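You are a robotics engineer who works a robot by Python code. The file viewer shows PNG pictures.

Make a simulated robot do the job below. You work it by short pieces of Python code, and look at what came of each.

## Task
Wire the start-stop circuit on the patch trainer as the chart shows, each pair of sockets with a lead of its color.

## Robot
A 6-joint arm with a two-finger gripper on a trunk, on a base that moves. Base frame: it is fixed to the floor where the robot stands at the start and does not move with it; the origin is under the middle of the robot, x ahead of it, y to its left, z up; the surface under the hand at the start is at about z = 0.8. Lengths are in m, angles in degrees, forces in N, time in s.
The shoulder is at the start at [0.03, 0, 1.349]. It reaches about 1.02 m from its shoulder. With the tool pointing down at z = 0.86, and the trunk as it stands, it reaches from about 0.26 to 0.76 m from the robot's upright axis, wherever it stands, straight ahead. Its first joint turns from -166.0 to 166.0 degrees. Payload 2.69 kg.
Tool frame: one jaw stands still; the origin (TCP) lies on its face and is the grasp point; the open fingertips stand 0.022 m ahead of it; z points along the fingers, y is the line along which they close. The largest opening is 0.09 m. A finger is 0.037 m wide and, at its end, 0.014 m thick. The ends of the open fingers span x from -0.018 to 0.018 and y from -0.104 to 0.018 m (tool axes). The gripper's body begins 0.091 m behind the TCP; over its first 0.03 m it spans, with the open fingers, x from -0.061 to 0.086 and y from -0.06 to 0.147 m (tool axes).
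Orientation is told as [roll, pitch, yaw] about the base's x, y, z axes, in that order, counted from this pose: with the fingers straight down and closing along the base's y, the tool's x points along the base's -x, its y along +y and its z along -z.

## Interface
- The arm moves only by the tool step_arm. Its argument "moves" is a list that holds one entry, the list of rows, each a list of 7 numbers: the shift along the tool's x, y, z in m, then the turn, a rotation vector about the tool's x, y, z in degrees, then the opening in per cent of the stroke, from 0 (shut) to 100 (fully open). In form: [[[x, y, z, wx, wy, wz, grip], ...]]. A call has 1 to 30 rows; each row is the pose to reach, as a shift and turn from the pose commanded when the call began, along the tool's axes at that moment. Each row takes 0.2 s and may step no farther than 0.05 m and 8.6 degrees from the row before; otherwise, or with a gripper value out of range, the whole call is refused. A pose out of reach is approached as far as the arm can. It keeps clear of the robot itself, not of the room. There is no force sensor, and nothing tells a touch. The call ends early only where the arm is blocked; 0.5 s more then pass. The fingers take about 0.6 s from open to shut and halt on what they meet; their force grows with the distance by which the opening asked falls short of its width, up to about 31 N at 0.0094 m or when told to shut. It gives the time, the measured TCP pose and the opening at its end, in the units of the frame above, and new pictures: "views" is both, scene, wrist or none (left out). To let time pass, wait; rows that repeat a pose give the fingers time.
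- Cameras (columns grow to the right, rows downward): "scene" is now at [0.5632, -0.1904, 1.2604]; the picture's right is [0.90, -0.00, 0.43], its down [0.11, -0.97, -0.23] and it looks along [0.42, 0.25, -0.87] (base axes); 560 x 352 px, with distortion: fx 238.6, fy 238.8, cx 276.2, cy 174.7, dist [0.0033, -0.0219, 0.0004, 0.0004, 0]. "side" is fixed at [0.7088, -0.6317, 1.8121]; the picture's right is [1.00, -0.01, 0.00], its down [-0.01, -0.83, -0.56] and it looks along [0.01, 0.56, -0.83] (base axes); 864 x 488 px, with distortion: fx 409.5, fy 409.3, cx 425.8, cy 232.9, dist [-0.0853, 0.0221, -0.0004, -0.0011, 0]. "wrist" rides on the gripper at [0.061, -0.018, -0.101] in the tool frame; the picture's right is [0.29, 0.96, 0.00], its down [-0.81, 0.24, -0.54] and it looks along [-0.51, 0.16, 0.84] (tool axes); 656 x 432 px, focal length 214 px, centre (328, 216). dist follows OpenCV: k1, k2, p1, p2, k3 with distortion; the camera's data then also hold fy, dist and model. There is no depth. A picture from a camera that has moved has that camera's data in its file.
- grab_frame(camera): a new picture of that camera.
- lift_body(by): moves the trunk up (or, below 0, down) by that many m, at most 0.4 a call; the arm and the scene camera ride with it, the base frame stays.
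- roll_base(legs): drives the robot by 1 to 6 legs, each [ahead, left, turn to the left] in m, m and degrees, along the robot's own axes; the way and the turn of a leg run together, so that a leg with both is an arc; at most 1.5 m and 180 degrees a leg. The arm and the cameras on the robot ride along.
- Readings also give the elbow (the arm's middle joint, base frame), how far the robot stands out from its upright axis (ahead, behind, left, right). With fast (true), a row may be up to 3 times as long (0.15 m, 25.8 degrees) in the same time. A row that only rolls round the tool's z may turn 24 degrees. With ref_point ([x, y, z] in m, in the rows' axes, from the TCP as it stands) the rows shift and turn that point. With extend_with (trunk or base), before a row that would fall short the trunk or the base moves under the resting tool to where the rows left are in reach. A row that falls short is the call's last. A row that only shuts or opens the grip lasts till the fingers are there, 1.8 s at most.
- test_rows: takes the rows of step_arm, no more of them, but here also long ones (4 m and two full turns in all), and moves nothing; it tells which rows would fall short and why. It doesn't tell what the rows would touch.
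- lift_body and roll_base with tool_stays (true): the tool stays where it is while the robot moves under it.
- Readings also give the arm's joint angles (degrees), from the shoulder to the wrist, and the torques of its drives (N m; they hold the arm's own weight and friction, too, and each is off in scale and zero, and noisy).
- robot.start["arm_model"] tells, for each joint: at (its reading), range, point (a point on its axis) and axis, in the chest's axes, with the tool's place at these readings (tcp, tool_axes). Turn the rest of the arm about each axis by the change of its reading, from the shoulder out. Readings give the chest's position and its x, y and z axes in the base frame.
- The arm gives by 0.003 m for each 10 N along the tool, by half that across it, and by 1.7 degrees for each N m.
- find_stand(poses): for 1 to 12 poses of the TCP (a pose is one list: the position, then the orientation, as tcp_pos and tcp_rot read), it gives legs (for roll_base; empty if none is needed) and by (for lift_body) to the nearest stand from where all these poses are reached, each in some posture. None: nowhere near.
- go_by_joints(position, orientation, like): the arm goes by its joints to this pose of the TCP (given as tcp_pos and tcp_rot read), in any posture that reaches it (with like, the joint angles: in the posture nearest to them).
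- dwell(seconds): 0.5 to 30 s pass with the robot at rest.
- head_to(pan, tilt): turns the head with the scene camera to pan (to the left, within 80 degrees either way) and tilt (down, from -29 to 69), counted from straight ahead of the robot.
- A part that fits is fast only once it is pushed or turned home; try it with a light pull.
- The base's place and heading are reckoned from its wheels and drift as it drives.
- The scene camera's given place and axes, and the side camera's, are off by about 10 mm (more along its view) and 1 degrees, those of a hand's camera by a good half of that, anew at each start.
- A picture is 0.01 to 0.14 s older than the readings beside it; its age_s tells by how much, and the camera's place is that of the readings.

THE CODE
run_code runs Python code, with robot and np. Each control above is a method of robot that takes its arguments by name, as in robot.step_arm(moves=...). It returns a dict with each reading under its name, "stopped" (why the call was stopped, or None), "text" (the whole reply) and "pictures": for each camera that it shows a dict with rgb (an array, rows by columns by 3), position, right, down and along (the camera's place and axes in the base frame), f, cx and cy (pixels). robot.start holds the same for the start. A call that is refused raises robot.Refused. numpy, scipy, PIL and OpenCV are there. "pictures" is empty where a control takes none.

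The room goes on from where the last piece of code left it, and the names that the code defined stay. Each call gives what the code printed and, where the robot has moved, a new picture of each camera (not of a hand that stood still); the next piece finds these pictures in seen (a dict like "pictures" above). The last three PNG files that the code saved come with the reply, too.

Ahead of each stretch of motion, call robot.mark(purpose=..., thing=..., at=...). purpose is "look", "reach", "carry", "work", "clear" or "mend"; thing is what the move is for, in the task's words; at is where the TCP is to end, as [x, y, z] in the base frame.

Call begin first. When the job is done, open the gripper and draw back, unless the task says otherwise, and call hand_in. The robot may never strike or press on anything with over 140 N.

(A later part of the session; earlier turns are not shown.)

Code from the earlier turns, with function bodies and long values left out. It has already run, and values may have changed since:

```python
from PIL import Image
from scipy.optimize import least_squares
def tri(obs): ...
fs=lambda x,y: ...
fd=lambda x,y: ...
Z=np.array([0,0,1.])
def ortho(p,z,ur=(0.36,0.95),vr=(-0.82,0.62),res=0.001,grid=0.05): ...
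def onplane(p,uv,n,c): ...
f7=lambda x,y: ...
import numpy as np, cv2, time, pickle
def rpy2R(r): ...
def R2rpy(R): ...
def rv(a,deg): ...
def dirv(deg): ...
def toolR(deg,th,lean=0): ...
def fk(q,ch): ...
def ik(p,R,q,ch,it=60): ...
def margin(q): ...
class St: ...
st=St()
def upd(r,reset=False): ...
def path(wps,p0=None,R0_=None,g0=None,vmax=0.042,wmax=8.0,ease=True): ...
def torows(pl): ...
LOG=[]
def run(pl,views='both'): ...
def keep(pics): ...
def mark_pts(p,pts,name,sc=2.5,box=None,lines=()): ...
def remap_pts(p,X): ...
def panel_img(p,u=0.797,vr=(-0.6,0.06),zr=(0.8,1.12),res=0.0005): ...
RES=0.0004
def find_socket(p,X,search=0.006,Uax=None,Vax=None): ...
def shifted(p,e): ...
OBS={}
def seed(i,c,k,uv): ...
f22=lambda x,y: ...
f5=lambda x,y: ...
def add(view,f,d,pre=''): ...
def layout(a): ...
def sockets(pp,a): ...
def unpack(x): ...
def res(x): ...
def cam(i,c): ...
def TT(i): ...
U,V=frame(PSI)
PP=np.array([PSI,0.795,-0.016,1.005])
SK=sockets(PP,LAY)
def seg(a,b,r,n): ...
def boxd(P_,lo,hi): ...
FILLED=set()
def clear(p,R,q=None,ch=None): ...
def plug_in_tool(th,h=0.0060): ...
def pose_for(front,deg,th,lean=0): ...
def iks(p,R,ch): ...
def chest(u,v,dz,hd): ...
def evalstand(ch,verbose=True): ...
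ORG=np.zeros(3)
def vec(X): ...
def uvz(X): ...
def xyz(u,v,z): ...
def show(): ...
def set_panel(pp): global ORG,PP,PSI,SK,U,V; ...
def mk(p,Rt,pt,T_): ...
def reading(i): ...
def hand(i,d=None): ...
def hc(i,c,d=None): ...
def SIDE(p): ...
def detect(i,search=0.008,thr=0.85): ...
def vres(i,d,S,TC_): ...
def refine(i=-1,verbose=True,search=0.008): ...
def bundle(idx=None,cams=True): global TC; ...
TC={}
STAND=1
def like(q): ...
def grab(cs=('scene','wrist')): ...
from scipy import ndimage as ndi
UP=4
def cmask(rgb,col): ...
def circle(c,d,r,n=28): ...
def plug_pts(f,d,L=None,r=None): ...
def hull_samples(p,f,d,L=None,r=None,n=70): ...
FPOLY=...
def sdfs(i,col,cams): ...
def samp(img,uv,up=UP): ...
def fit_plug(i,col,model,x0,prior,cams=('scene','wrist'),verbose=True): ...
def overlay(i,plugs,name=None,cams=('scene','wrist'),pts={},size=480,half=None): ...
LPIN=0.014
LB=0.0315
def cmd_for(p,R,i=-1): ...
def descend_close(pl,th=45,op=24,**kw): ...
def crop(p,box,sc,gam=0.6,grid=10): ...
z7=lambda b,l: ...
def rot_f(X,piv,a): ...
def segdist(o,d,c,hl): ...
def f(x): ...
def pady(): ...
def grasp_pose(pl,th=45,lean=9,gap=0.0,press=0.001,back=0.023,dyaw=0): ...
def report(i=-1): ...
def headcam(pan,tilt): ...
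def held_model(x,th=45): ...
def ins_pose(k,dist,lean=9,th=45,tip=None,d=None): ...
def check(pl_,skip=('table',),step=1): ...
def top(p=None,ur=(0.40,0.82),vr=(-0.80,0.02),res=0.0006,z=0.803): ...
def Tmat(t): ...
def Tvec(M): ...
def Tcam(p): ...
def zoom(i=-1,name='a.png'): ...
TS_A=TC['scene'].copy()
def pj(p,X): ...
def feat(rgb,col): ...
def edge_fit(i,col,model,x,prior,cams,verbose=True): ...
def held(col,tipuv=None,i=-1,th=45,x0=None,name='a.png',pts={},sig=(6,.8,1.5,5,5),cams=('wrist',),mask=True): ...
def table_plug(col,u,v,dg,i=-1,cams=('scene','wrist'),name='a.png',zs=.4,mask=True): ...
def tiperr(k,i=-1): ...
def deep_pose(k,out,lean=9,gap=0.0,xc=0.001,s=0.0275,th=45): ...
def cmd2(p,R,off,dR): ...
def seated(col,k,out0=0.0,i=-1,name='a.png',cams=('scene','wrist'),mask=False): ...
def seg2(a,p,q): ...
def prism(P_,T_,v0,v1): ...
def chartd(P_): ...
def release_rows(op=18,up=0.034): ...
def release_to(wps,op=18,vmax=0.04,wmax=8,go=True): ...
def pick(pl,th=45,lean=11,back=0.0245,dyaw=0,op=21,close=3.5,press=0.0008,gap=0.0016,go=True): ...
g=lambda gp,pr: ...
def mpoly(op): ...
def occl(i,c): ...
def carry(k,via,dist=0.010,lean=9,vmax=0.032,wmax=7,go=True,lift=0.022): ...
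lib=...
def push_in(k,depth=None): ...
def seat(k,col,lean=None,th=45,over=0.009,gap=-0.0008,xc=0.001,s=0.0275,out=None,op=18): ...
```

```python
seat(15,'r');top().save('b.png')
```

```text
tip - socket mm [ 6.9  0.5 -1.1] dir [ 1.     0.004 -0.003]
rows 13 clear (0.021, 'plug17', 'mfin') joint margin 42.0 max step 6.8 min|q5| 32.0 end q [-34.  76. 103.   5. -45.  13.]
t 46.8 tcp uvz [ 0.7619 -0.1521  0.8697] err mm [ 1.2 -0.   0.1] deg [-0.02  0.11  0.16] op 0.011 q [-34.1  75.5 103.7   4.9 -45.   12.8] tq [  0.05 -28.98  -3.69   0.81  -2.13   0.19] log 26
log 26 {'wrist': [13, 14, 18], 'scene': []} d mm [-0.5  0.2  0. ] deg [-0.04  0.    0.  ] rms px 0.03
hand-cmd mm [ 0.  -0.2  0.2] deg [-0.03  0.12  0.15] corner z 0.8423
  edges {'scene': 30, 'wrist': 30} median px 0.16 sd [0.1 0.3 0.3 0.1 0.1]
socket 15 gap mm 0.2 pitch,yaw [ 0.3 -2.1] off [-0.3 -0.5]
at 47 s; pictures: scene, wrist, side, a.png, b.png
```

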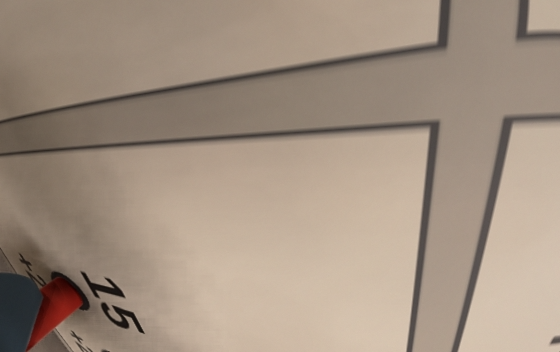

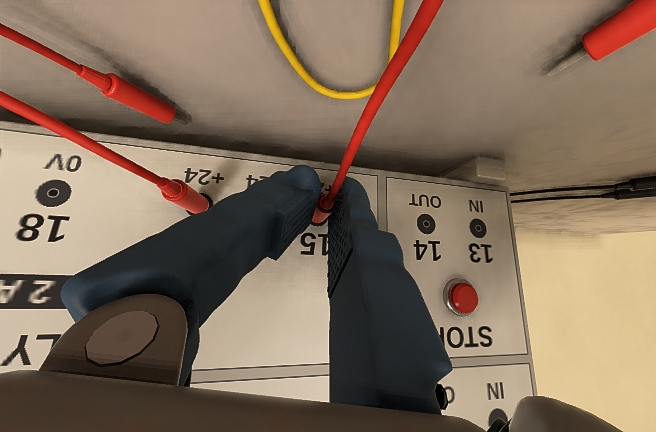

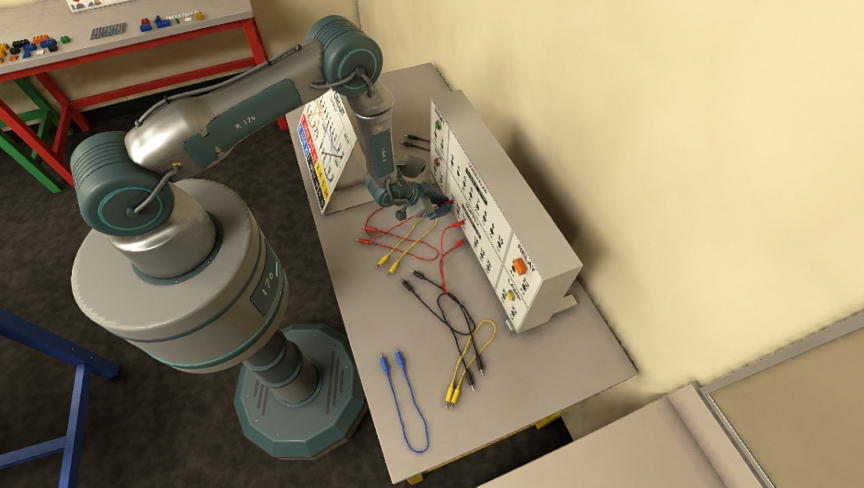

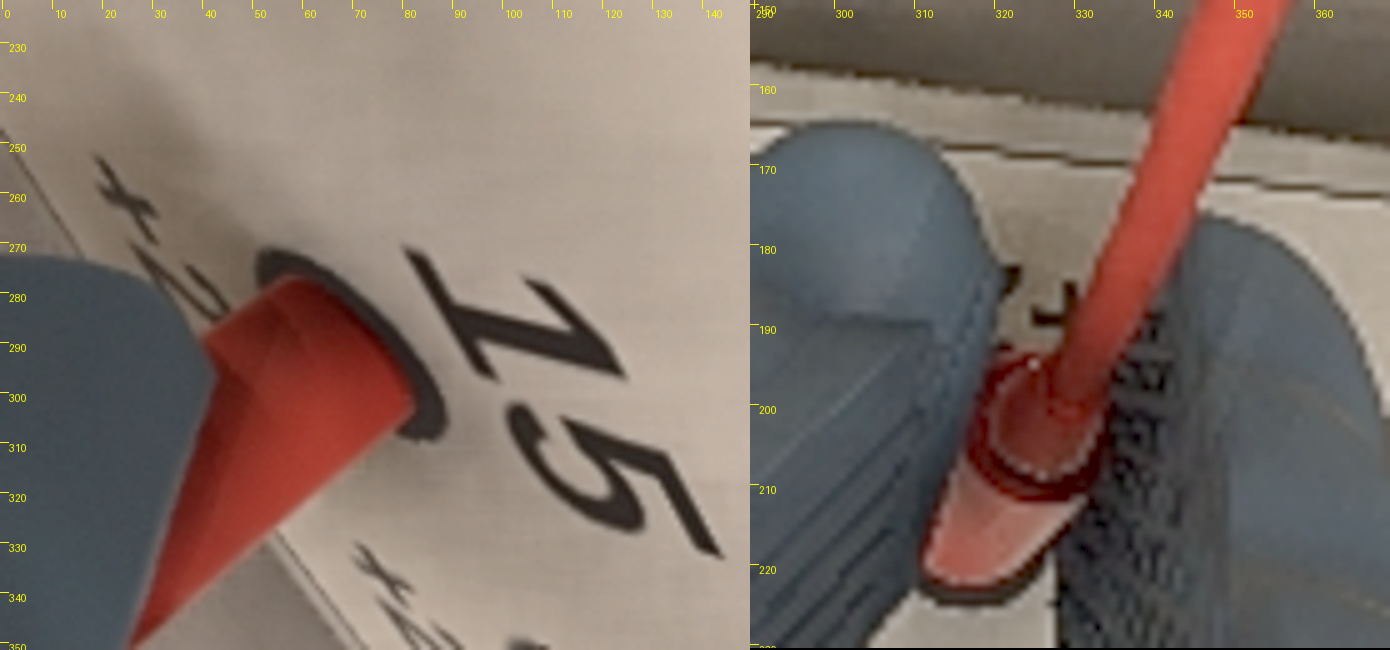

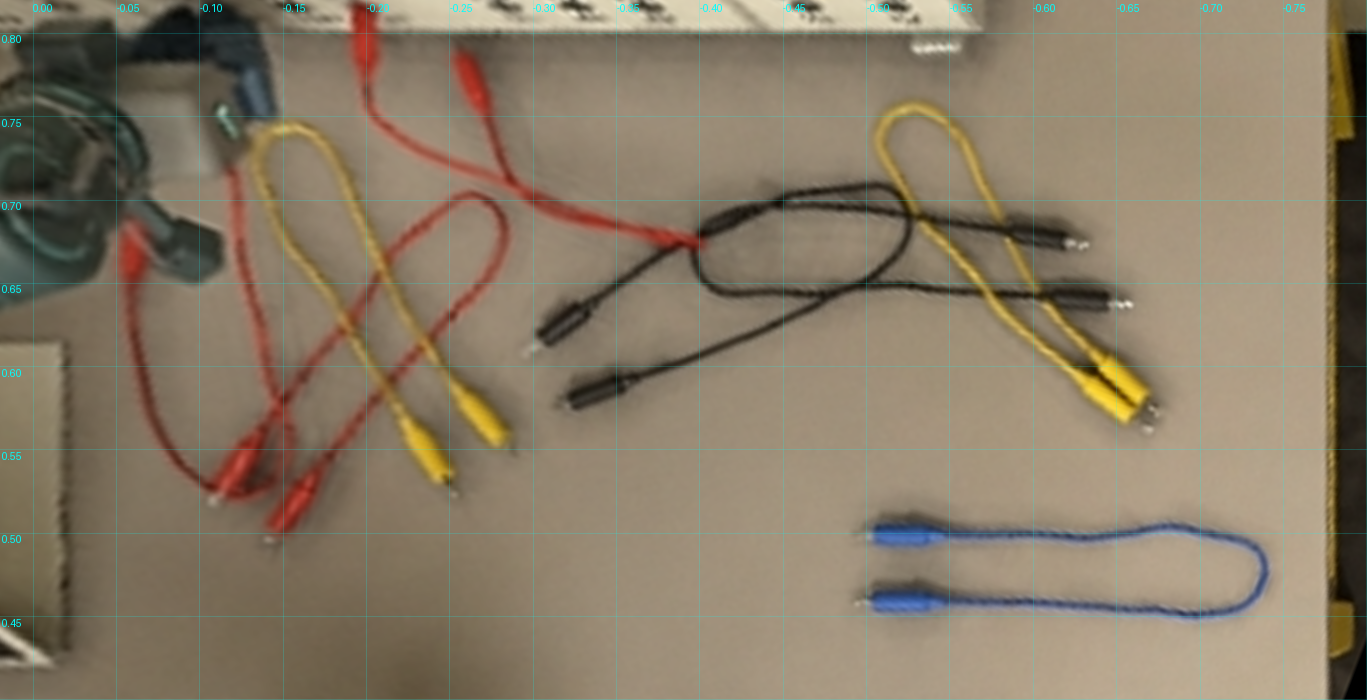

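```python
pl=table_plug('r',.688,-.064,-8,i=24,cams=('wrist',),zs=0.05,name='a.png')
for th in(22,25,28,32):
    for ln in(12,16):
        o=[]
        for dz in(0,.03):
            p,R=grasp_pose(pl,th=th,lean=ln,back=.026,dyaw=2);s=iks(p,R,st.ch);o.append(clear(p+dz*Z,R,s[0],st.ch) if s else None)
        print(th,ln,o)
for th in(25,30,45):
    for ln in(10,15,25,35):
        o=[]
        for dd in(0.02,0):
            p,R=deep_pose(13,dd,ln,th=th);s=iks(p,R,st.ch);o.append(clear(p,R,s[0],st.ch) if s else None)
        print('13',th,ln,o)
```

```text
edges {'wrist': 75} median px 0.01 sd [0.1 0.1 0.3 0. ]
plug u,v,dir,z [ 0.6882 -0.0641 -5.9918  0.8057] moved [ 0.2 -0.1  2.   0. ]
22 12 [(0.015, 'chart', 'wrist'), (0.015, 'chart', 'wrist')]
22 16 [(0.019, 'table', 'mfin'), (0.013, 'chart', 'head')]
25 12 [(0.013, 'chart', 'wrist'), (0.009, 'chart', 'head')]
25 16 [(0.019, 'table', 'mfin'), (0.007, 'chart', 'head')]
28 12 [(0.011, 'chart', 'wrist'), (0.003, 'chart', 'head')]
28 16 [(0.017, 'chart', 'head'), (0.001, 'chart', 'head')]
32 12 [(0.009, 'chart', 'wrist'), (-0.004, 'chart', 'head')]
32 16 [(0.01, 'chart', 'head'), (-0.006, 'chart', 'head')]
13 25 10 [(0.005, 'chart', 'wrist'), (0.017, 'trainer', 'head')]
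13 25 15 [(0.014, 'chart', 'wrist'), (0.014, 'trainer', 'head')]
13 25 25 [(0.034, 'trainer', 'head'), (0.014, 'trainer', 'head')]
13 25 35 [(0.034, 'trainer', 'head'), (0.014, 'trainer', 'head')]
13 30 10 [(-0.015, 'chart', 'wrist'), (0.002, 'chart', 'wrist')]
13 30 15 [(-0.004, 'chart', 'wrist'), (0.011, 'chart', 'wrist')]
13 30 25 [(0.024, 'chart', 'wrist'), (0.024, 'trainer', 'mfin')]
13 30 35 [(0.044, 'trainer', 'ffin'), (0.024, 'trainer', 'ffin')]
13 45 10 [(-0.046, 'chart', 'wrist'), (-0.038, 'chart', 'wrist')]
13 45 15 [(-0.031, 'chart', 'wrist'), (-0.025, 'chart', 'wrist')]
13 45 25 [(-0.002, 'chart', 'wrist'), (0.003, 'chart', 'wrist')]
13 45 35 [(0.026, 'chart', 'wrist'), (0.031, 'chart', 'wrist')]
at 47 s; pictures: a.png
```

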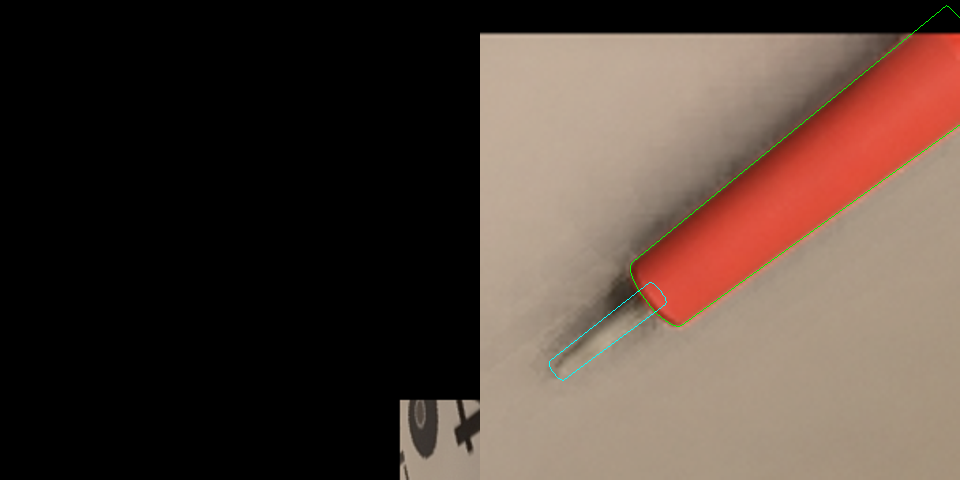

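```python
pg,Rg=grasp_pose(pl,th=25,lean=15,back=0.026,gap=0.003,dyaw=1.5)
ph=pg+0.02*Z+0.008*U
robot.mark(purpose='reach',thing='second red lead, second plug',at=pg.tolist())
FILLED.discard(15)
_=release_to([(xyz(.715,-.11,.885),toolR(-3,30,14),20),(ph,Rg,20)]);FILLED.add(15);refine();report()
pl=table_plug('r',*pl[:3],cams=('wrist',),zs=0.05)
```

```text
rows 5 clear (0.02, 'chart', 'head') joint margin 38.4 max step 9.3 min|q5| 27.0 end q [-43.  73. 105.  -2. -27.  33.]
t 49.5 tcp uvz [ 0.6781 -0.0599  0.8441] err mm [ 0.7  0.4 -0.5] deg [-0.13  0.12 -0.09] op 0.0174 q [-43.5  73.3 104.8  -0.8 -27.   32.2] tq [ -0.51 -30.19  -3.95   0.1   -1.77   0.4 ] log 27
log 27 {'wrist': [14], 'scene': [13, 14]} d mm [ 0.2 -1.  -0.4] deg [ 0.02  0.01 -0.03] rms px 0.18
log 27 {'wrist': [14], 'scene': [13, 14]} d mm [ 0.2 -1.  -0.4] deg [ 0.02  0.01 -0.03] rms px 0.18
hand-cmd mm [ 0.5 -1.  -0.7] deg [-0.13  0.1  -0.12] corner z 0.818
  edges {'wrist': 76} median px 0.3 sd [0.2 0.1 0.3 0.1]
plug u,v,dir,z [ 0.6917 -0.0616 -8.2624  0.8057] moved [ 3.5  2.5 -2.3 -0. ]
at 50 s; pictures: scene, wrist, side, a.png
```

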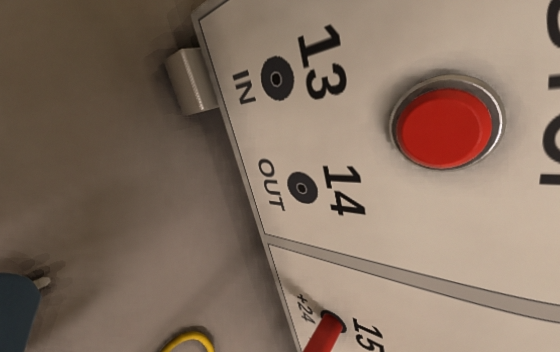

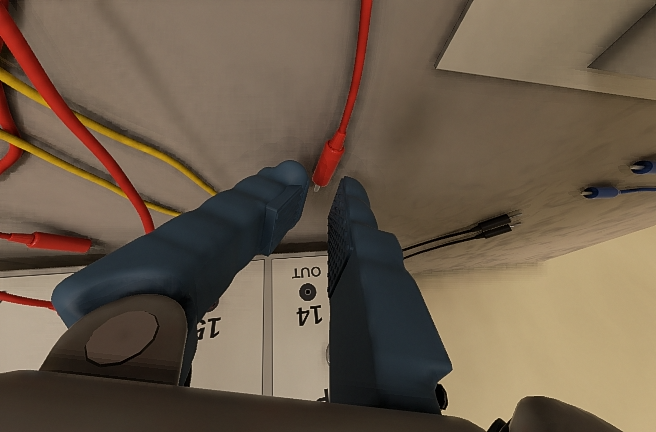

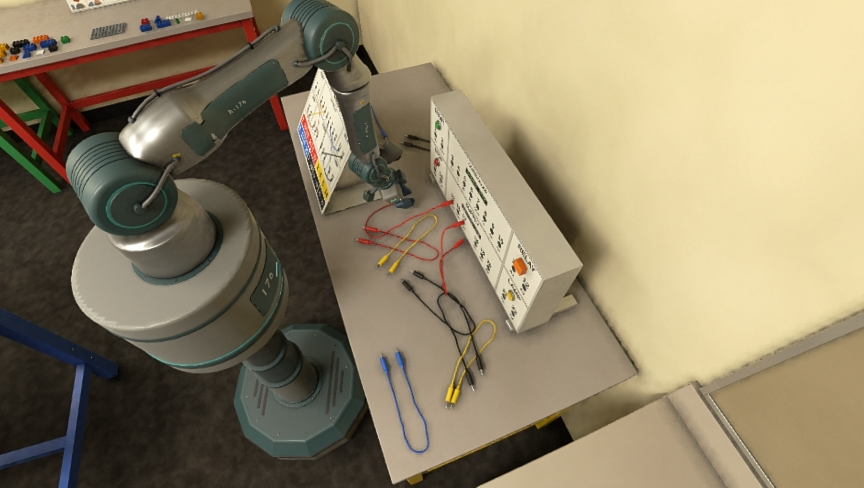

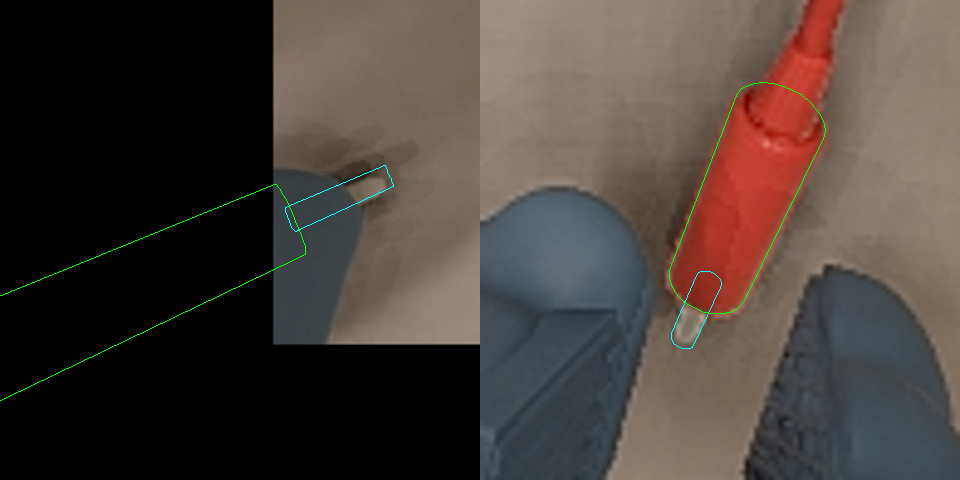

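```python
pl=(pl[0]-0.0007,pl[1],pl[2])
pick(pl,th=25,lean=14,back=0.025,dyaw=1.5,op=19,close=4.5,press=0.0022,gap=0.0006);zoom()
```

```text
rows 6 clear (0.011, 'chart', 'wrist') joint margin 41.8 max step 2.5 min|q5| 27.0 end q [-45.  76. 103.   3. -28.  31.]
t 51.1 tcp uvz [ 0.6721 -0.0587  0.8254] err mm [-0.5 -0.6  1.1] deg [-0.11  0.1   0.09] op 0.007 q [-44.9  75.8 103.1   4.3 -27.4  30.3] tq [ -0.61 -28.41  -2.5    0.    -1.46   0.26] log 28
log 28 {'wrist': [14], 'scene': [13, 14]} d mm [ 0.4 -0.3 -0.4] deg [ 0.02  0.02 -0.01] rms px 0.15
hand-cmd mm [-0.1 -0.8  1. ] deg [-0.13  0.12  0.09] corner z 0.7992
at 51 s; pictures: scene, wrist, side, a.png
```

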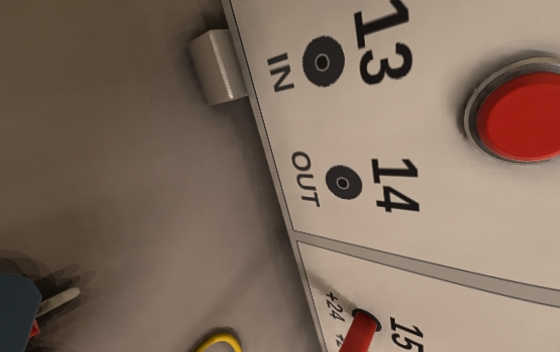

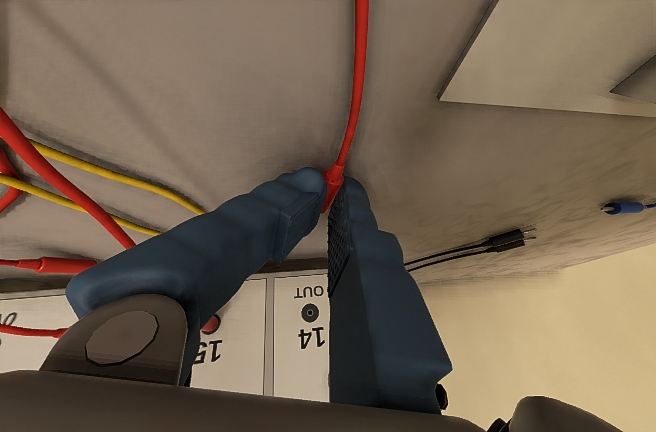

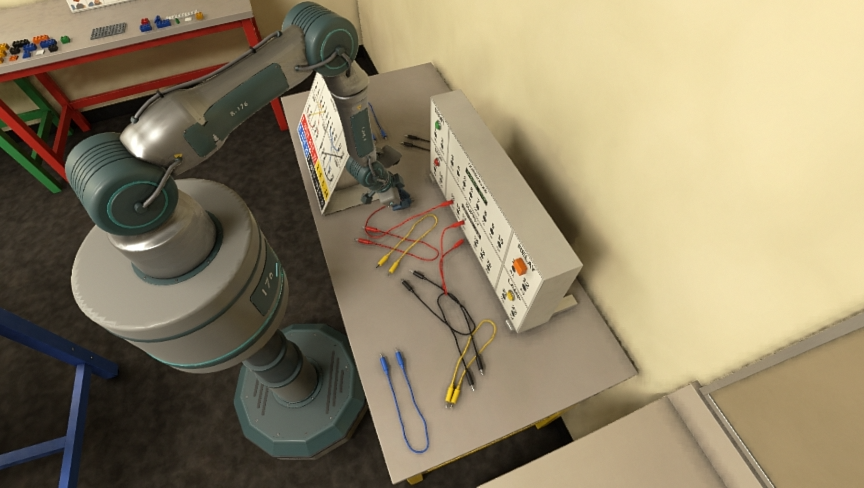

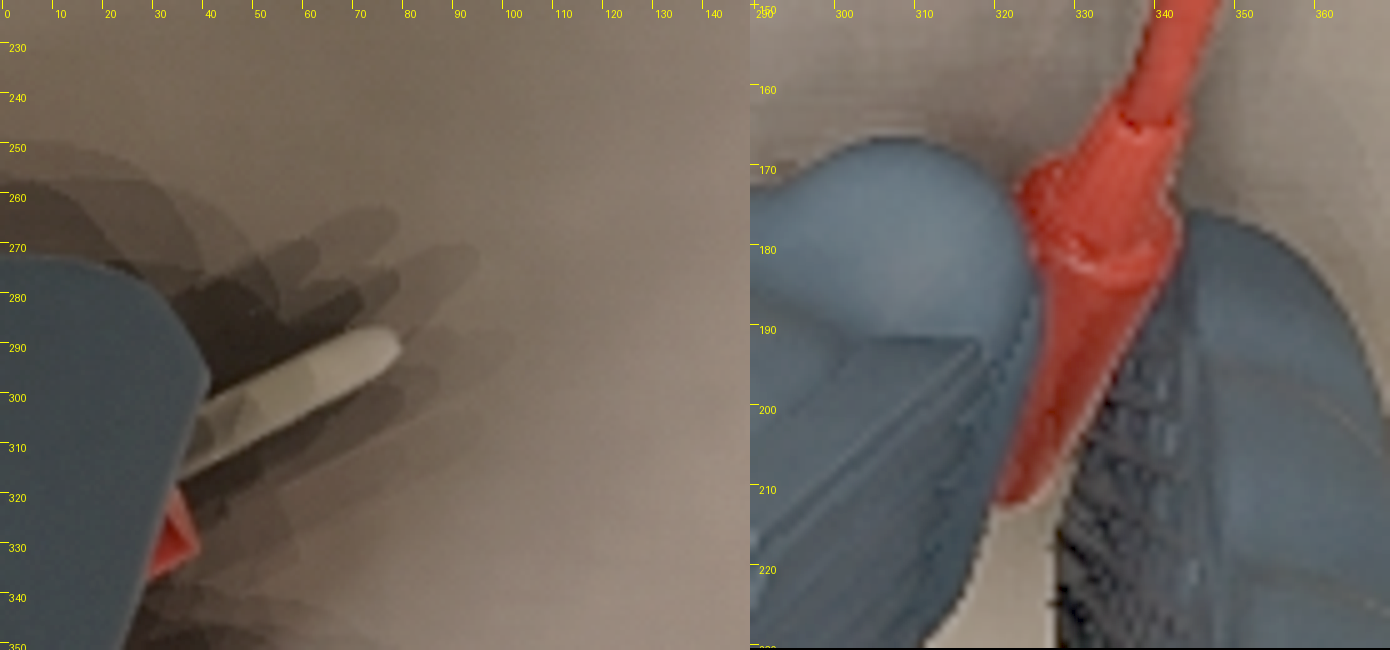

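```python
x=held('r',(79.3,290),th=25,name=None)
def blob(i,c,col,uv,r=45):
    a=LOG[i]['pics'][c]['rgb'];m=cmask(a,col)if col!='g' else None
    lab,n=ndi.label(m);l=lab[int(uv[1]*UP),int(uv[0]*UP)];ys,xs=np.nonzero(lab==l);return np.c_[xs,ys]/UP
# STOP button as a cylinder along U
ob=[(27,'scene',(445,130)),(24,'wrist',(442,287)),(26,'wrist',(462,298)),(15,'wrist',(548,301))]
def f(x):
    r=[]
    for i,c,uv in ob:
        b=blob(i,c,'r',uv);P_=np.r_[circle(xyz(.795-x[0],x[1],x[2]),U,x[3]),circle(xyz(.795-x[4],x[1],x[2]),U,x[3])];q=pj(hc(i,c),P_)
        for a_ in np.linspace(0,2*np.pi,12,endpoint=False):
            n=np.array([np.cos(a_),np.sin(a_)]);r.append((q@n).max()-BL[i].dot(n).max())
    return r
BL={i:blob(i,c,'r',uv) for i,c,uv in ob};blob=lambda i,*a:BL[i]
s=least_squares(f,[.01,-.041,.92,.01,.004],x_scale=.001);print('STOP out, v, z, r, base',s.x,np.abs(s.fun).max())
print('relay front',uvz(tri([(cam(0,'scene'),fs(1143,655)),(cam(0,'side'),fd(806,712))])[0]))
```

```text
edges {'wrist': 31} median px 0.09 sd [0.  0.1 0.3 0.5 0.2]
held x [ 2.5  0.3  3.9 -0.8 -2.5] tip [-0.0221 -0.0066  0.0295] world tip [ 0.7045 -0.0649  0.8068] dir [ 0.988  -0.1524 -0.0244]
STOP out, v, z, r, base [ 0.0073 -0.0412  0.9192  0.0109  0.0035] 1.5068736130829734
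relay front [ 0.7831 -0.5129  1.0659]
at 51 s; pictures: none, as the robot has not moved
```

```python
robot.mark(purpose='carry',thing='second red lead to socket 13',at=ins_pose(13,0.01,21,25)[0].tolist())
_=carry(13,[(.74,-.052,.848,-4,18)],lean=22,lift=0.012,dist=0.011)
```

```text
rows 6 clear (0.012, 'chart', 'wrist') joint margin 42.9 max step 7.9 min|q5| 22.0 end q [-40.  73.  94. -29. -22.  54.]
t 52.7 tcp uvz [ 0.752  -0.0177  0.8818] err mm [ 1.  -0.1  1.3] deg [-0.16  0.24 -0.06] op 0.007 q [-40.9  72.1  94.5 -28.  -21.7  52.8] tq [ -0.03 -31.44  -4.91   0.43  -1.8    0.33] log 29
log 29 {'wrist': [], 'scene': []} d mm [0. 0. 0.] deg [0. 0. 0.] rms px None
hand-cmd mm [ 0.9 -0.6  2. ] deg [-0.17  0.2  -0.15] corner z 0.8578
at 53 s; pictures: scene, wrist, side, a.png
```

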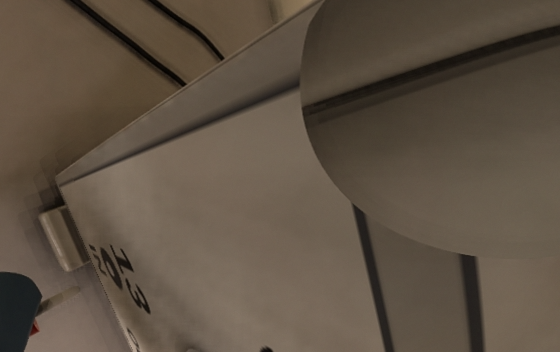

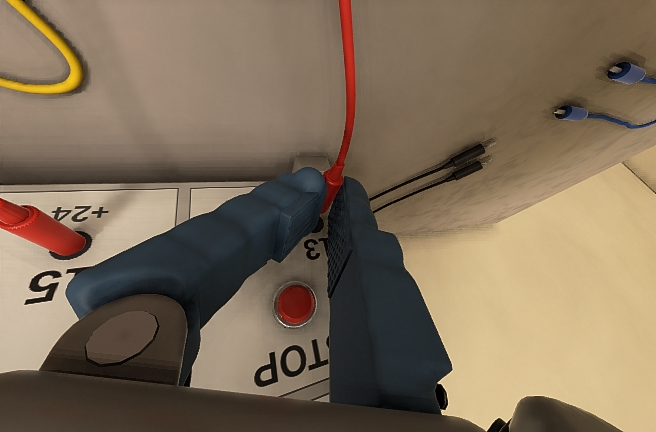

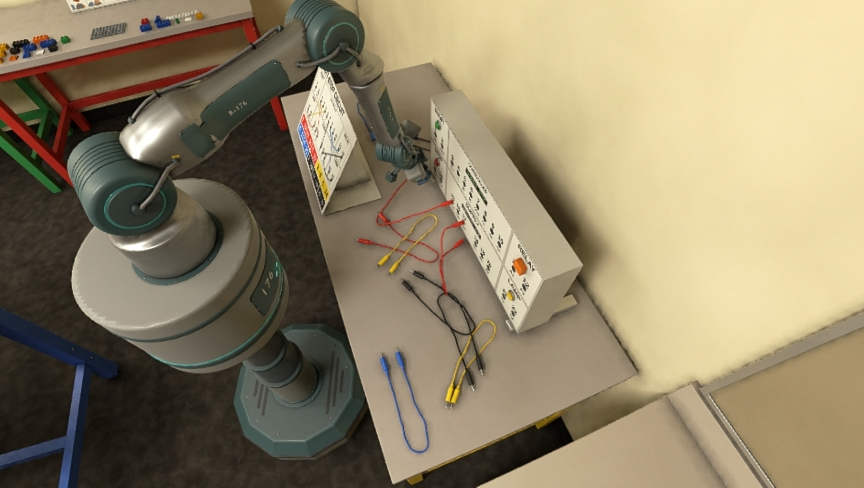

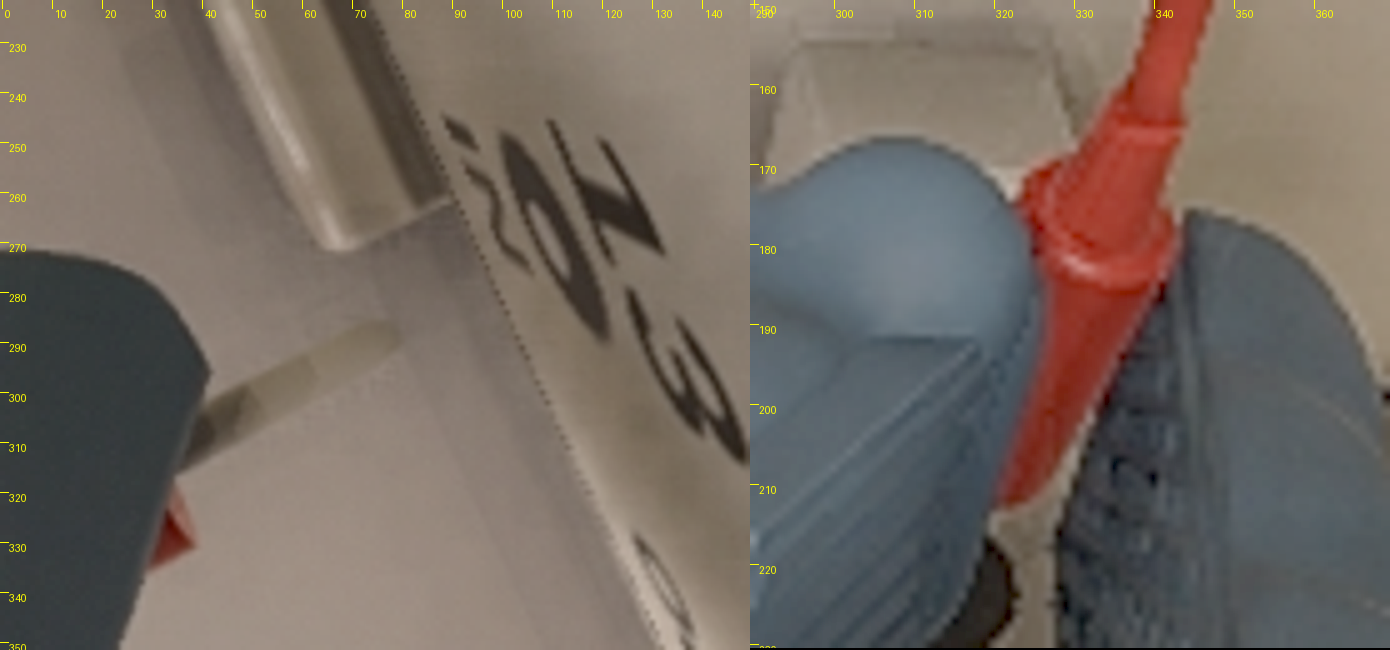

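```python
lib=r'''
TV=np.arange(0.03,-0.58,-RES);TZ=np.arange(1.112,0.812,-RES)
def handmask(i,c):
    m=np.zeros(LOG[i]['pics'][c]['rgb'].shape[:2],np.uint8);a=LOG[i]['pics'][c]['rgb'].astype(float)
    if c=='wrist':
        o=min(LOG[i]['op'],.04);k=(o-.008)/.028
        P_=np.array([(326,186),(306,160),(270,175),(60,285),(62,310),(82,330),(50,370),(0,368),(0,432),(205,432),(205,335),(275,268),(285,265),(318,228)],float)
        Q_=np.array([(282,170),(258,144),(222,155),(22,298),(26,320),(50,340),(35,370),(0,368),(0,432),(197,432),(197,318),(235,255),(252,252),(278,210)],float)
        cv2.fillPoly(m,[np.round(P_+(Q_-P_)*k).astype(np.int32)],1)
        cv2.fillPoly(m,[np.array([(343,172),(362,180),(382,226),(402,232),(408,266),(457,366),(453,412),(480,420),(510,390),(600,400),(656,432),(0,432),(0,366),(325,395),(325,212)],np.int32)],1)
    else:
        cv2.fillPoly(m,[np.array(FPOLY['scene'][0] if i>=10 else [(14,352),(28,308),(50,294),(135,278),(172,277),(184,290),(185,352)],np.int32)],1)
    R_,G_,B_=a[...,0],a[...,1],a[...,2];s=a.sum(2)+15
    m|=(((R_-G_)/s>.13)|(((R_+G_)/2-B_)/s>.19)|((B_-R_)/s>.06)).astype(np.uint8)
    return cv2.dilate(m,np.ones((5,5),np.uint8))
def rect(p,img,X):
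    q=dict(p);q['rgb']=img;return remap_pts(q,X)
def build_tex(views):
    global TEX,TEXW
    VV,ZZ=np.meshgrid(TV,TZ);X=ORG+.795*U+VV[...,None]*V+(ZZ+PP[3]-1.005)[...,None]*Z;num=np.zeros(VV.shape);den=np.zeros(VV.shape)
    for i,c,p in views:
        g=p['rgb'][...,1].astype(np.uint8);ok=(255*(1-handmask(i,c))).astype(np.uint8);ok[:3]=0;ok[-3:]=0;ok[:,:3]=0;ok[:,-3:]=0
        G=rect(p,g,X).astype(np.float32);M=rect(p,ok,X)>250
        bg=cv2.GaussianBlur(cv2.dilate(G*M,np.ones((51,51),np.uint8)),(0,0),12)
        d=X-p['position'];n=np.linalg.norm(d,axis=2);w=(np.clip(d@U,0,9)/n**2*p['f']/1000)**4*cv2.GaussianBlur(cv2.erode(M.astype(np.float32),np.ones((13,13))),(0,0),3)*M
        num+=w*G/np.maximum(bg,20);den+=w
    TEX=(num/np.maximum(den,1e-12)).astype(np.float32);TEXW=den
def feats():
    F={}
    for k,X in SK.items():
        s=uvz(X);F['n%d'%k]=(s[1],s[2]+.0205,.013,.0095);F['l%d'%k]=(s[1],s[2]-.02,.012,.007)
    for n,v,z in TITLES: F[n]=(v,z,.016,.010)
    return F
def detect_tex(i,search=0.004,thr=0.86):
    o={}
    for c in('wrist','scene'):
        p=hc(i,c);o[c]={};g=p['rgb'][...,1];ok=(255*(1-handmask(i,c))).astype(np.uint8);ok[:2]=0;ok[-2:]=0;ok[:,:2]=0;ok[:,-2:]=0
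        for n,(v,z,hw,hh) in feats().items():
            j0=int(round((TZ[0]-(z-PP[3]+1.005))/RES));i0=int(round((TV[0]-v)/RES));X=xyz(.795,TV[i0],TZ[j0]+PP[3]-1.005);d=X-p['position'];nn=np.linalg.norm(d)
            if d@p['along']<.02 or d@U/nn<.2 or nn>.33: continue
            u=pj(p,X)
            if not(0<u[0]<g.shape[1] and 0<u[1]<g.shape[0]): continue
            a,b,s=int(hw/RES),int(hh/RES),int(search/RES);T_=TEX[j0-b:j0+b+1,i0-a:i0+a+1]
            if T_.shape!=(2*b+1,2*a+1) or TEXW[j0-b:j0+b+1,i0-a:i0+a+1].min()<1e-4 or T_.std()<.08: continue
            A,B=np.meshgrid(-np.arange(-a-s,a+s+1)*RES,-np.arange(-b-s,b+s+1)*RES);XX=X+A[...,None]*V+B[...,None]*Z
            M=(rect(p,ok,XX)>250)[s:-s,s:-s]
            if M.mean()<.7: continue
            im=cv2.GaussianBlur(rect(p,g,XX).astype(np.float32),(0,0),1.5)
            m=np.nan_to_num(cv2.matchTemplate(im,cv2.GaussianBlur(T_,(0,0),1.5),cv2.TM_CCOEFF_NORMED,mask=cv2.erode(M.astype(np.float32),np.ones((5,5)))),nan=0,posinf=0,neginf=0)
            j,k=np.unravel_index(m.argmax(),m.shape)
            if m[j,k]<thr or k in(0,2*s) or j in(0,2*s): continue
            dk=.5*(m[j,k-1]-m[j,k+1])/(m[j,k-1]-2*m[j,k]+m[j,k+1]-1e-9);dj=.5*(m[j-1,k]-m[j+1,k])/(m[j-1,k]-2*m[j,k]+m[j+1,k]-1e-9)
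            o[c][n]=(uvz(X),pj(p,X-(k+dk-s)*RES*V-(j+dj-s)*RES*Z),max(.3,.0002*p['f']/nn))
    LOG[i]['tex']=o;return o
def refine(i=-1,verbose=True,search=0.008):
    i%=len(LOG);detect(i,search)
    def f(d,o):
        r=[vres(i,d,SK,TC)];p,R=hand(i,d)
        for c,oo in o.items():
            if oo:
                q=mk(LOG[i]['pics'][c],R,p,TC[c]);r+=[(pj(q,xyz(*X))-uv)/s for X,uv,s in oo.values()]
        return np.concatenate(r)
    LOG[i]['d']=least_squares(f,np.zeros(6),args=({},),loss='soft_l1',x_scale=.001).x
    o=detect_tex(i);s=least_squares(f,LOG[i]['d'],args=(o,),loss='soft_l1',x_scale=.001);LOG[i]['d']=s.x
    sd=np.sqrt(np.diag(np.linalg.inv(s.jac.T@s.jac)))
    if verbose: print('log',i,{c[0]:(list(LOG[i]['obs'][c]),len(o[c])) for c in o},'d mm',(vec(s.x[:3])*1000).round(1),'sd',(sd[:3]*1e3).round(2),'chi',round(float(np.sqrt(np.mean(s.fun[6:]**2))),2) if len(s.fun)>6 else None)
'''
open('lib10.py','w').write(lib);exec(lib)
for i in range(14,29):
    for c in LOG[i]['obs']:
        if i==14: LOG[i]['obs'][c].pop(17,None)
bundle()
def texviews():
    vs=[]
    for i,L_ in enumerate(LOG):
        if L_.get('stand')!=STAND or sum(map(len,L_['obs'].values()))+len(L_.get('obsA',{}))<3: continue
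        vs.append((i,'wrist',hc(i,'wrist')))
        if i>=10: vs.append((i,'scene',hc(i,'scene')))
    return vs
hp,hR=hand(4);TSA=TS_A+np.r_[TC['wrist'][:3]-[0.0633,-0.019,-0.1047],0,0,0]
pA=mk(LOG[4]['pics']['scene'],hR,hp,TSA);oA=LOG[4]['obsA']
e=least_squares(lambda e:(pj(shifted(pA,e),np.array([SK[k] for k in oA]))-np.array(list(oA.values()))).ravel(),np.zeros(6),x_scale=.001).x;VA=[(4,'scene',shifted(pA,e))]
build_tex(texviews()+VA);Image.fromarray((np.clip(TEX,0,1)*255).astype(np.uint8)).save('b.png')
```

```text
bundle n 23 rms 0.48 panel 20.04 [ 0.7939 -0.0161  1.0058] [0.0007 0.0015 0.0009] 
 wrist [ 0.0626 -0.0203 -0.1059 -0.4851 -0.3662  1.2527] [0.0007 0.0009 0.0008] 
 scene [-0.0571  0.0637 -0.0509  0.6942  0.6518 -2.8943] [0.0007 0.0008 0.0008] 
 hand dev mm [0.33 0.43 0.46] [0.03 0.02 0.05]
at 53 s; pictures: b.png
```

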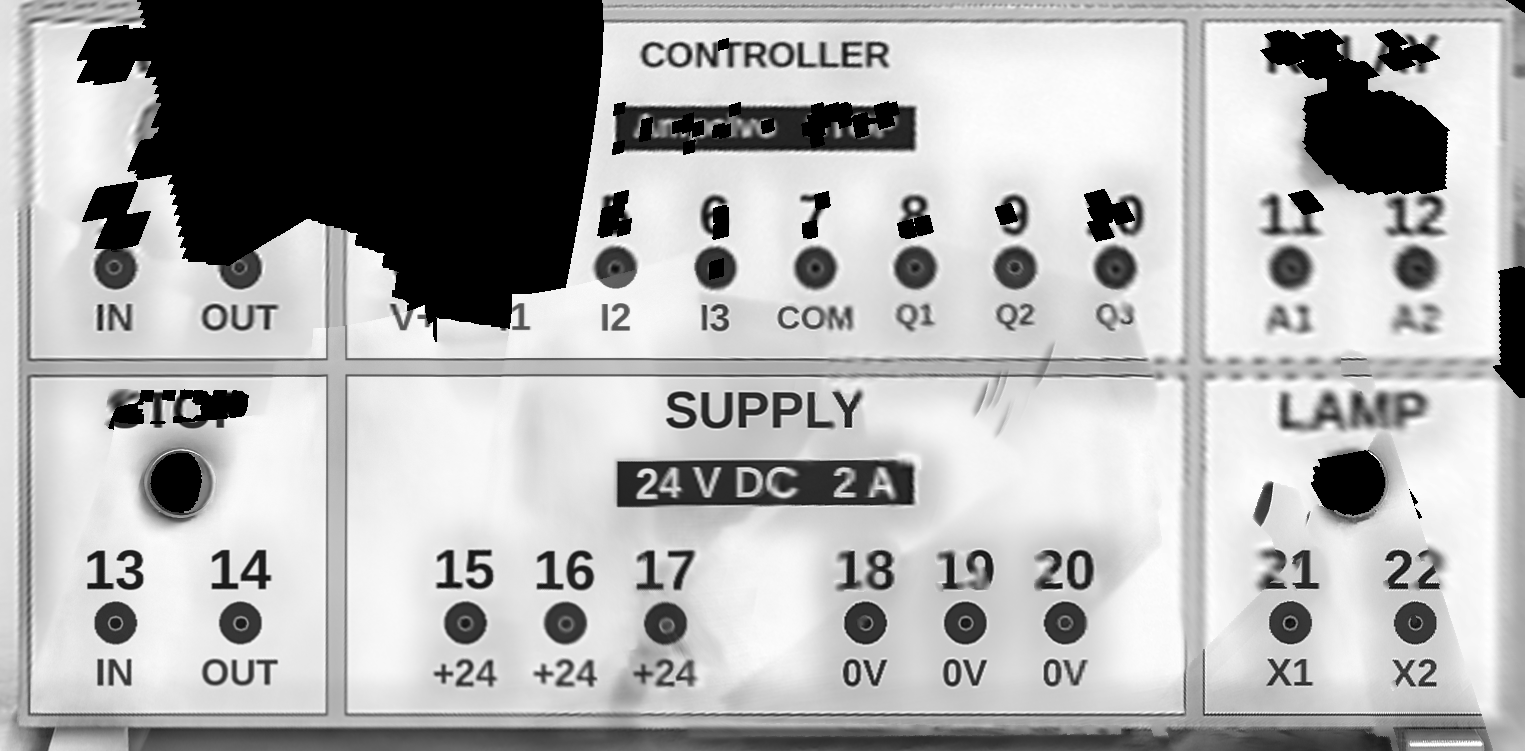

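```python
src=open('lib10.py').read().replace("m|=(((R_-G_)/s>.13)|(((R_+G_)/2-B_)/s>.19)|((B_-R_)/s>.06)).astype(np.uint8)","m|=((((R_-G_)/s>.13)&(R_-G_>32))|((((R_+G_)/2-B_)/s>.19)&(G_-B_>45))|(B_-R_>25)).astype(np.uint8)")
src=src.replace("d@U/nn<.2 or","d@U/nn<.13 or").replace("F['n%d'%k]=","F.update({} if k in FILLED else {'s%d'%k:(s[1],s[2],.0115,.0115)});F['n%d'%k]=").replace("    else:\n        cv2.fillPoly(m,[np.array(FPOLY","    elif i>=4:\n        cv2.fillPoly(m,[np.array(FPOLY")
open('lib10.py','w').write(src);exec(src)
def pnp(p,o):
    e=least_squares(lambda e:np.r_[(pj(shifted(p,e),np.array([SK[k] for k in o]))-np.array(list(o.values()))).ravel(),e*10],np.zeros(6),x_scale=.001).x;return shifted(p,e)
VA=[(4,'scene',pnp(pA,oA)),(0,'scene',pnp(cam(0,'scene'),OBS[0,'scene'])),(3,'scene',pnp(cam(3,'scene'),OBS[3,'scene']))]
build_tex(texviews()+VA)
px=lambda x,y:(TV[x],TZ[y])
TITLES=[(n,*px(x,y)) for n,x,y in[('ST',140,410),('OP',215,410),('SU',705,410),('LY',825,410),('24',655,484),('DC',770,484),('2A',880,484),('LA',1315,410),('MP',1395,410),('CO',680,55),('ER',850,55),('Am',655,127),('Sp',880,127),('Sa',135,58),('Rt',220,58),('x1',336,367),('x2',1194,367),('b1',336,700),('b2',1194,700),('Re',1305,55),('Ay',1400,55)]]
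Image.fromarray((np.clip(TEX,0,1)*255).astype(np.uint8)).resize((1000,492)).save('b.png')
for i in(24,26,28,29):
    d0=LOG[i]['d'].copy();refine(i);print('   change',(vec(LOG[i]['d'][:3]-d0[:3])*1e3).round(1))
print({c:list(o) for c,o in LOG[29]['tex'].items()});report()
x=held('r',(79.2,288.3),th=25,x0=st.hx,pts={13:SK[13]},mask=False)
```

```text
log 24 {'w': ([1, 13, 14, 18], 11), 's': ([], 6)} d mm [-0.1 -0.3 -0.5] sd [0.05 0.08 0.07] chi 0.35
   change [-0.  -0.   0.1]
log 26 {'w': ([13, 14, 18], 14), 's': ([], 1)} d mm [-0.3  0.7  0.3] sd [0.06 0.11 0.07] chi 0.23
   change [0. 0. 0.]
log 28 {'w': ([14], 3), 's': ([13, 14], 8)} d mm [ 0.3  0.2 -0. ] sd [0.12 0.15 0.18] chi 0.28
   change [ 0. -0.  0.]
log 29 {'w': ([], 4), 's': ([], 1)} d mm [-0.4 -0.2 -1.8] sd [0.18 0.15 0.17] chi 0.56
   change [-0.4 -0.2 -1.8]
{'wrist': ['n15', 'l15', 'OP', 'b1'], 'scene': ['n13']}
hand-cmd mm [ 0.5 -0.8  0.2] deg [-0.19  0.22 -0.19] corner z 0.856
  edges {'wrist': 29} median px 0.11 sd [0.  0.1 0.3 0.6 0.2]
held x [ 3.1  0.4  4.4 -1.  -2.1] tip [-0.0228 -0.0063  0.0294] world tip [ 0.7848 -0.0169  0.8634] dir [ 1.      0.0036 -0.0049]
tip - 13 [-10.2  -0.9  -0.4]
at 53 s; pictures: b.png, a.png
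```

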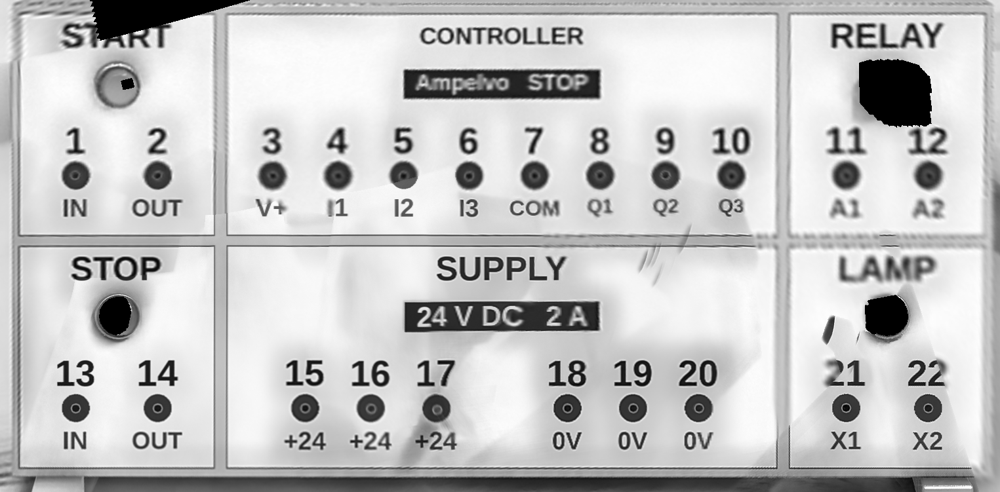

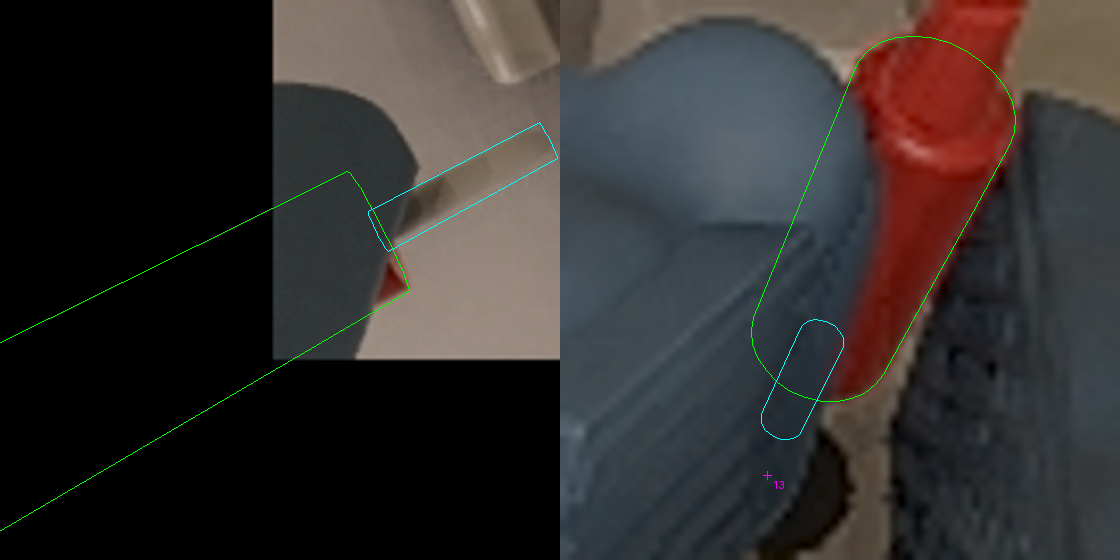

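```python
report(9);report(28)
robot.mark(purpose='work',thing='red plug into socket 13',at=ins_pose(13,-0.014,22,25)[0].tolist())
push_in(13,depth=0.0068)
```

```text
hand-cmd mm [-0.2  0.3  0.6] deg [0.22 0.25 0.2 ] corner z 0.7985
hand-cmd mm [-0.3 -0.3  1.4] deg [-0.18  0.12  0.13] corner z 0.7996
tip - socket mm [-10.2  -0.9  -0.4] dir [ 1.     0.004 -0.005]
t 54.2 tcp uvz [ 0.7685 -0.0169  0.8805] err mm [-0.8 -0.2 -0.3] deg [0.01 0.47 0.12] op 0.007 q [-40.2  73.   91.3 -32.7 -20.1  57.2] tq [  0.24 -34.57  -6.52   0.46  -2.47   0.27] log 30
log 30 {'w': ([], 4), 's': ([], 0)} d mm [-0.8 -0.2  0.2] sd [0.24 0.13 0.14] chi 0.28
hand-cmd mm [-1.9 -0.9 -0.3] deg [0.   0.47 0.1 ] corner z 0.8558
tip - socket mm [ 5.9  0.2 -0.6] dir [ 1.     0.005 -0.004]
room mm 7.7
at 54 s; pictures: scene, wrist, side, a.png
```

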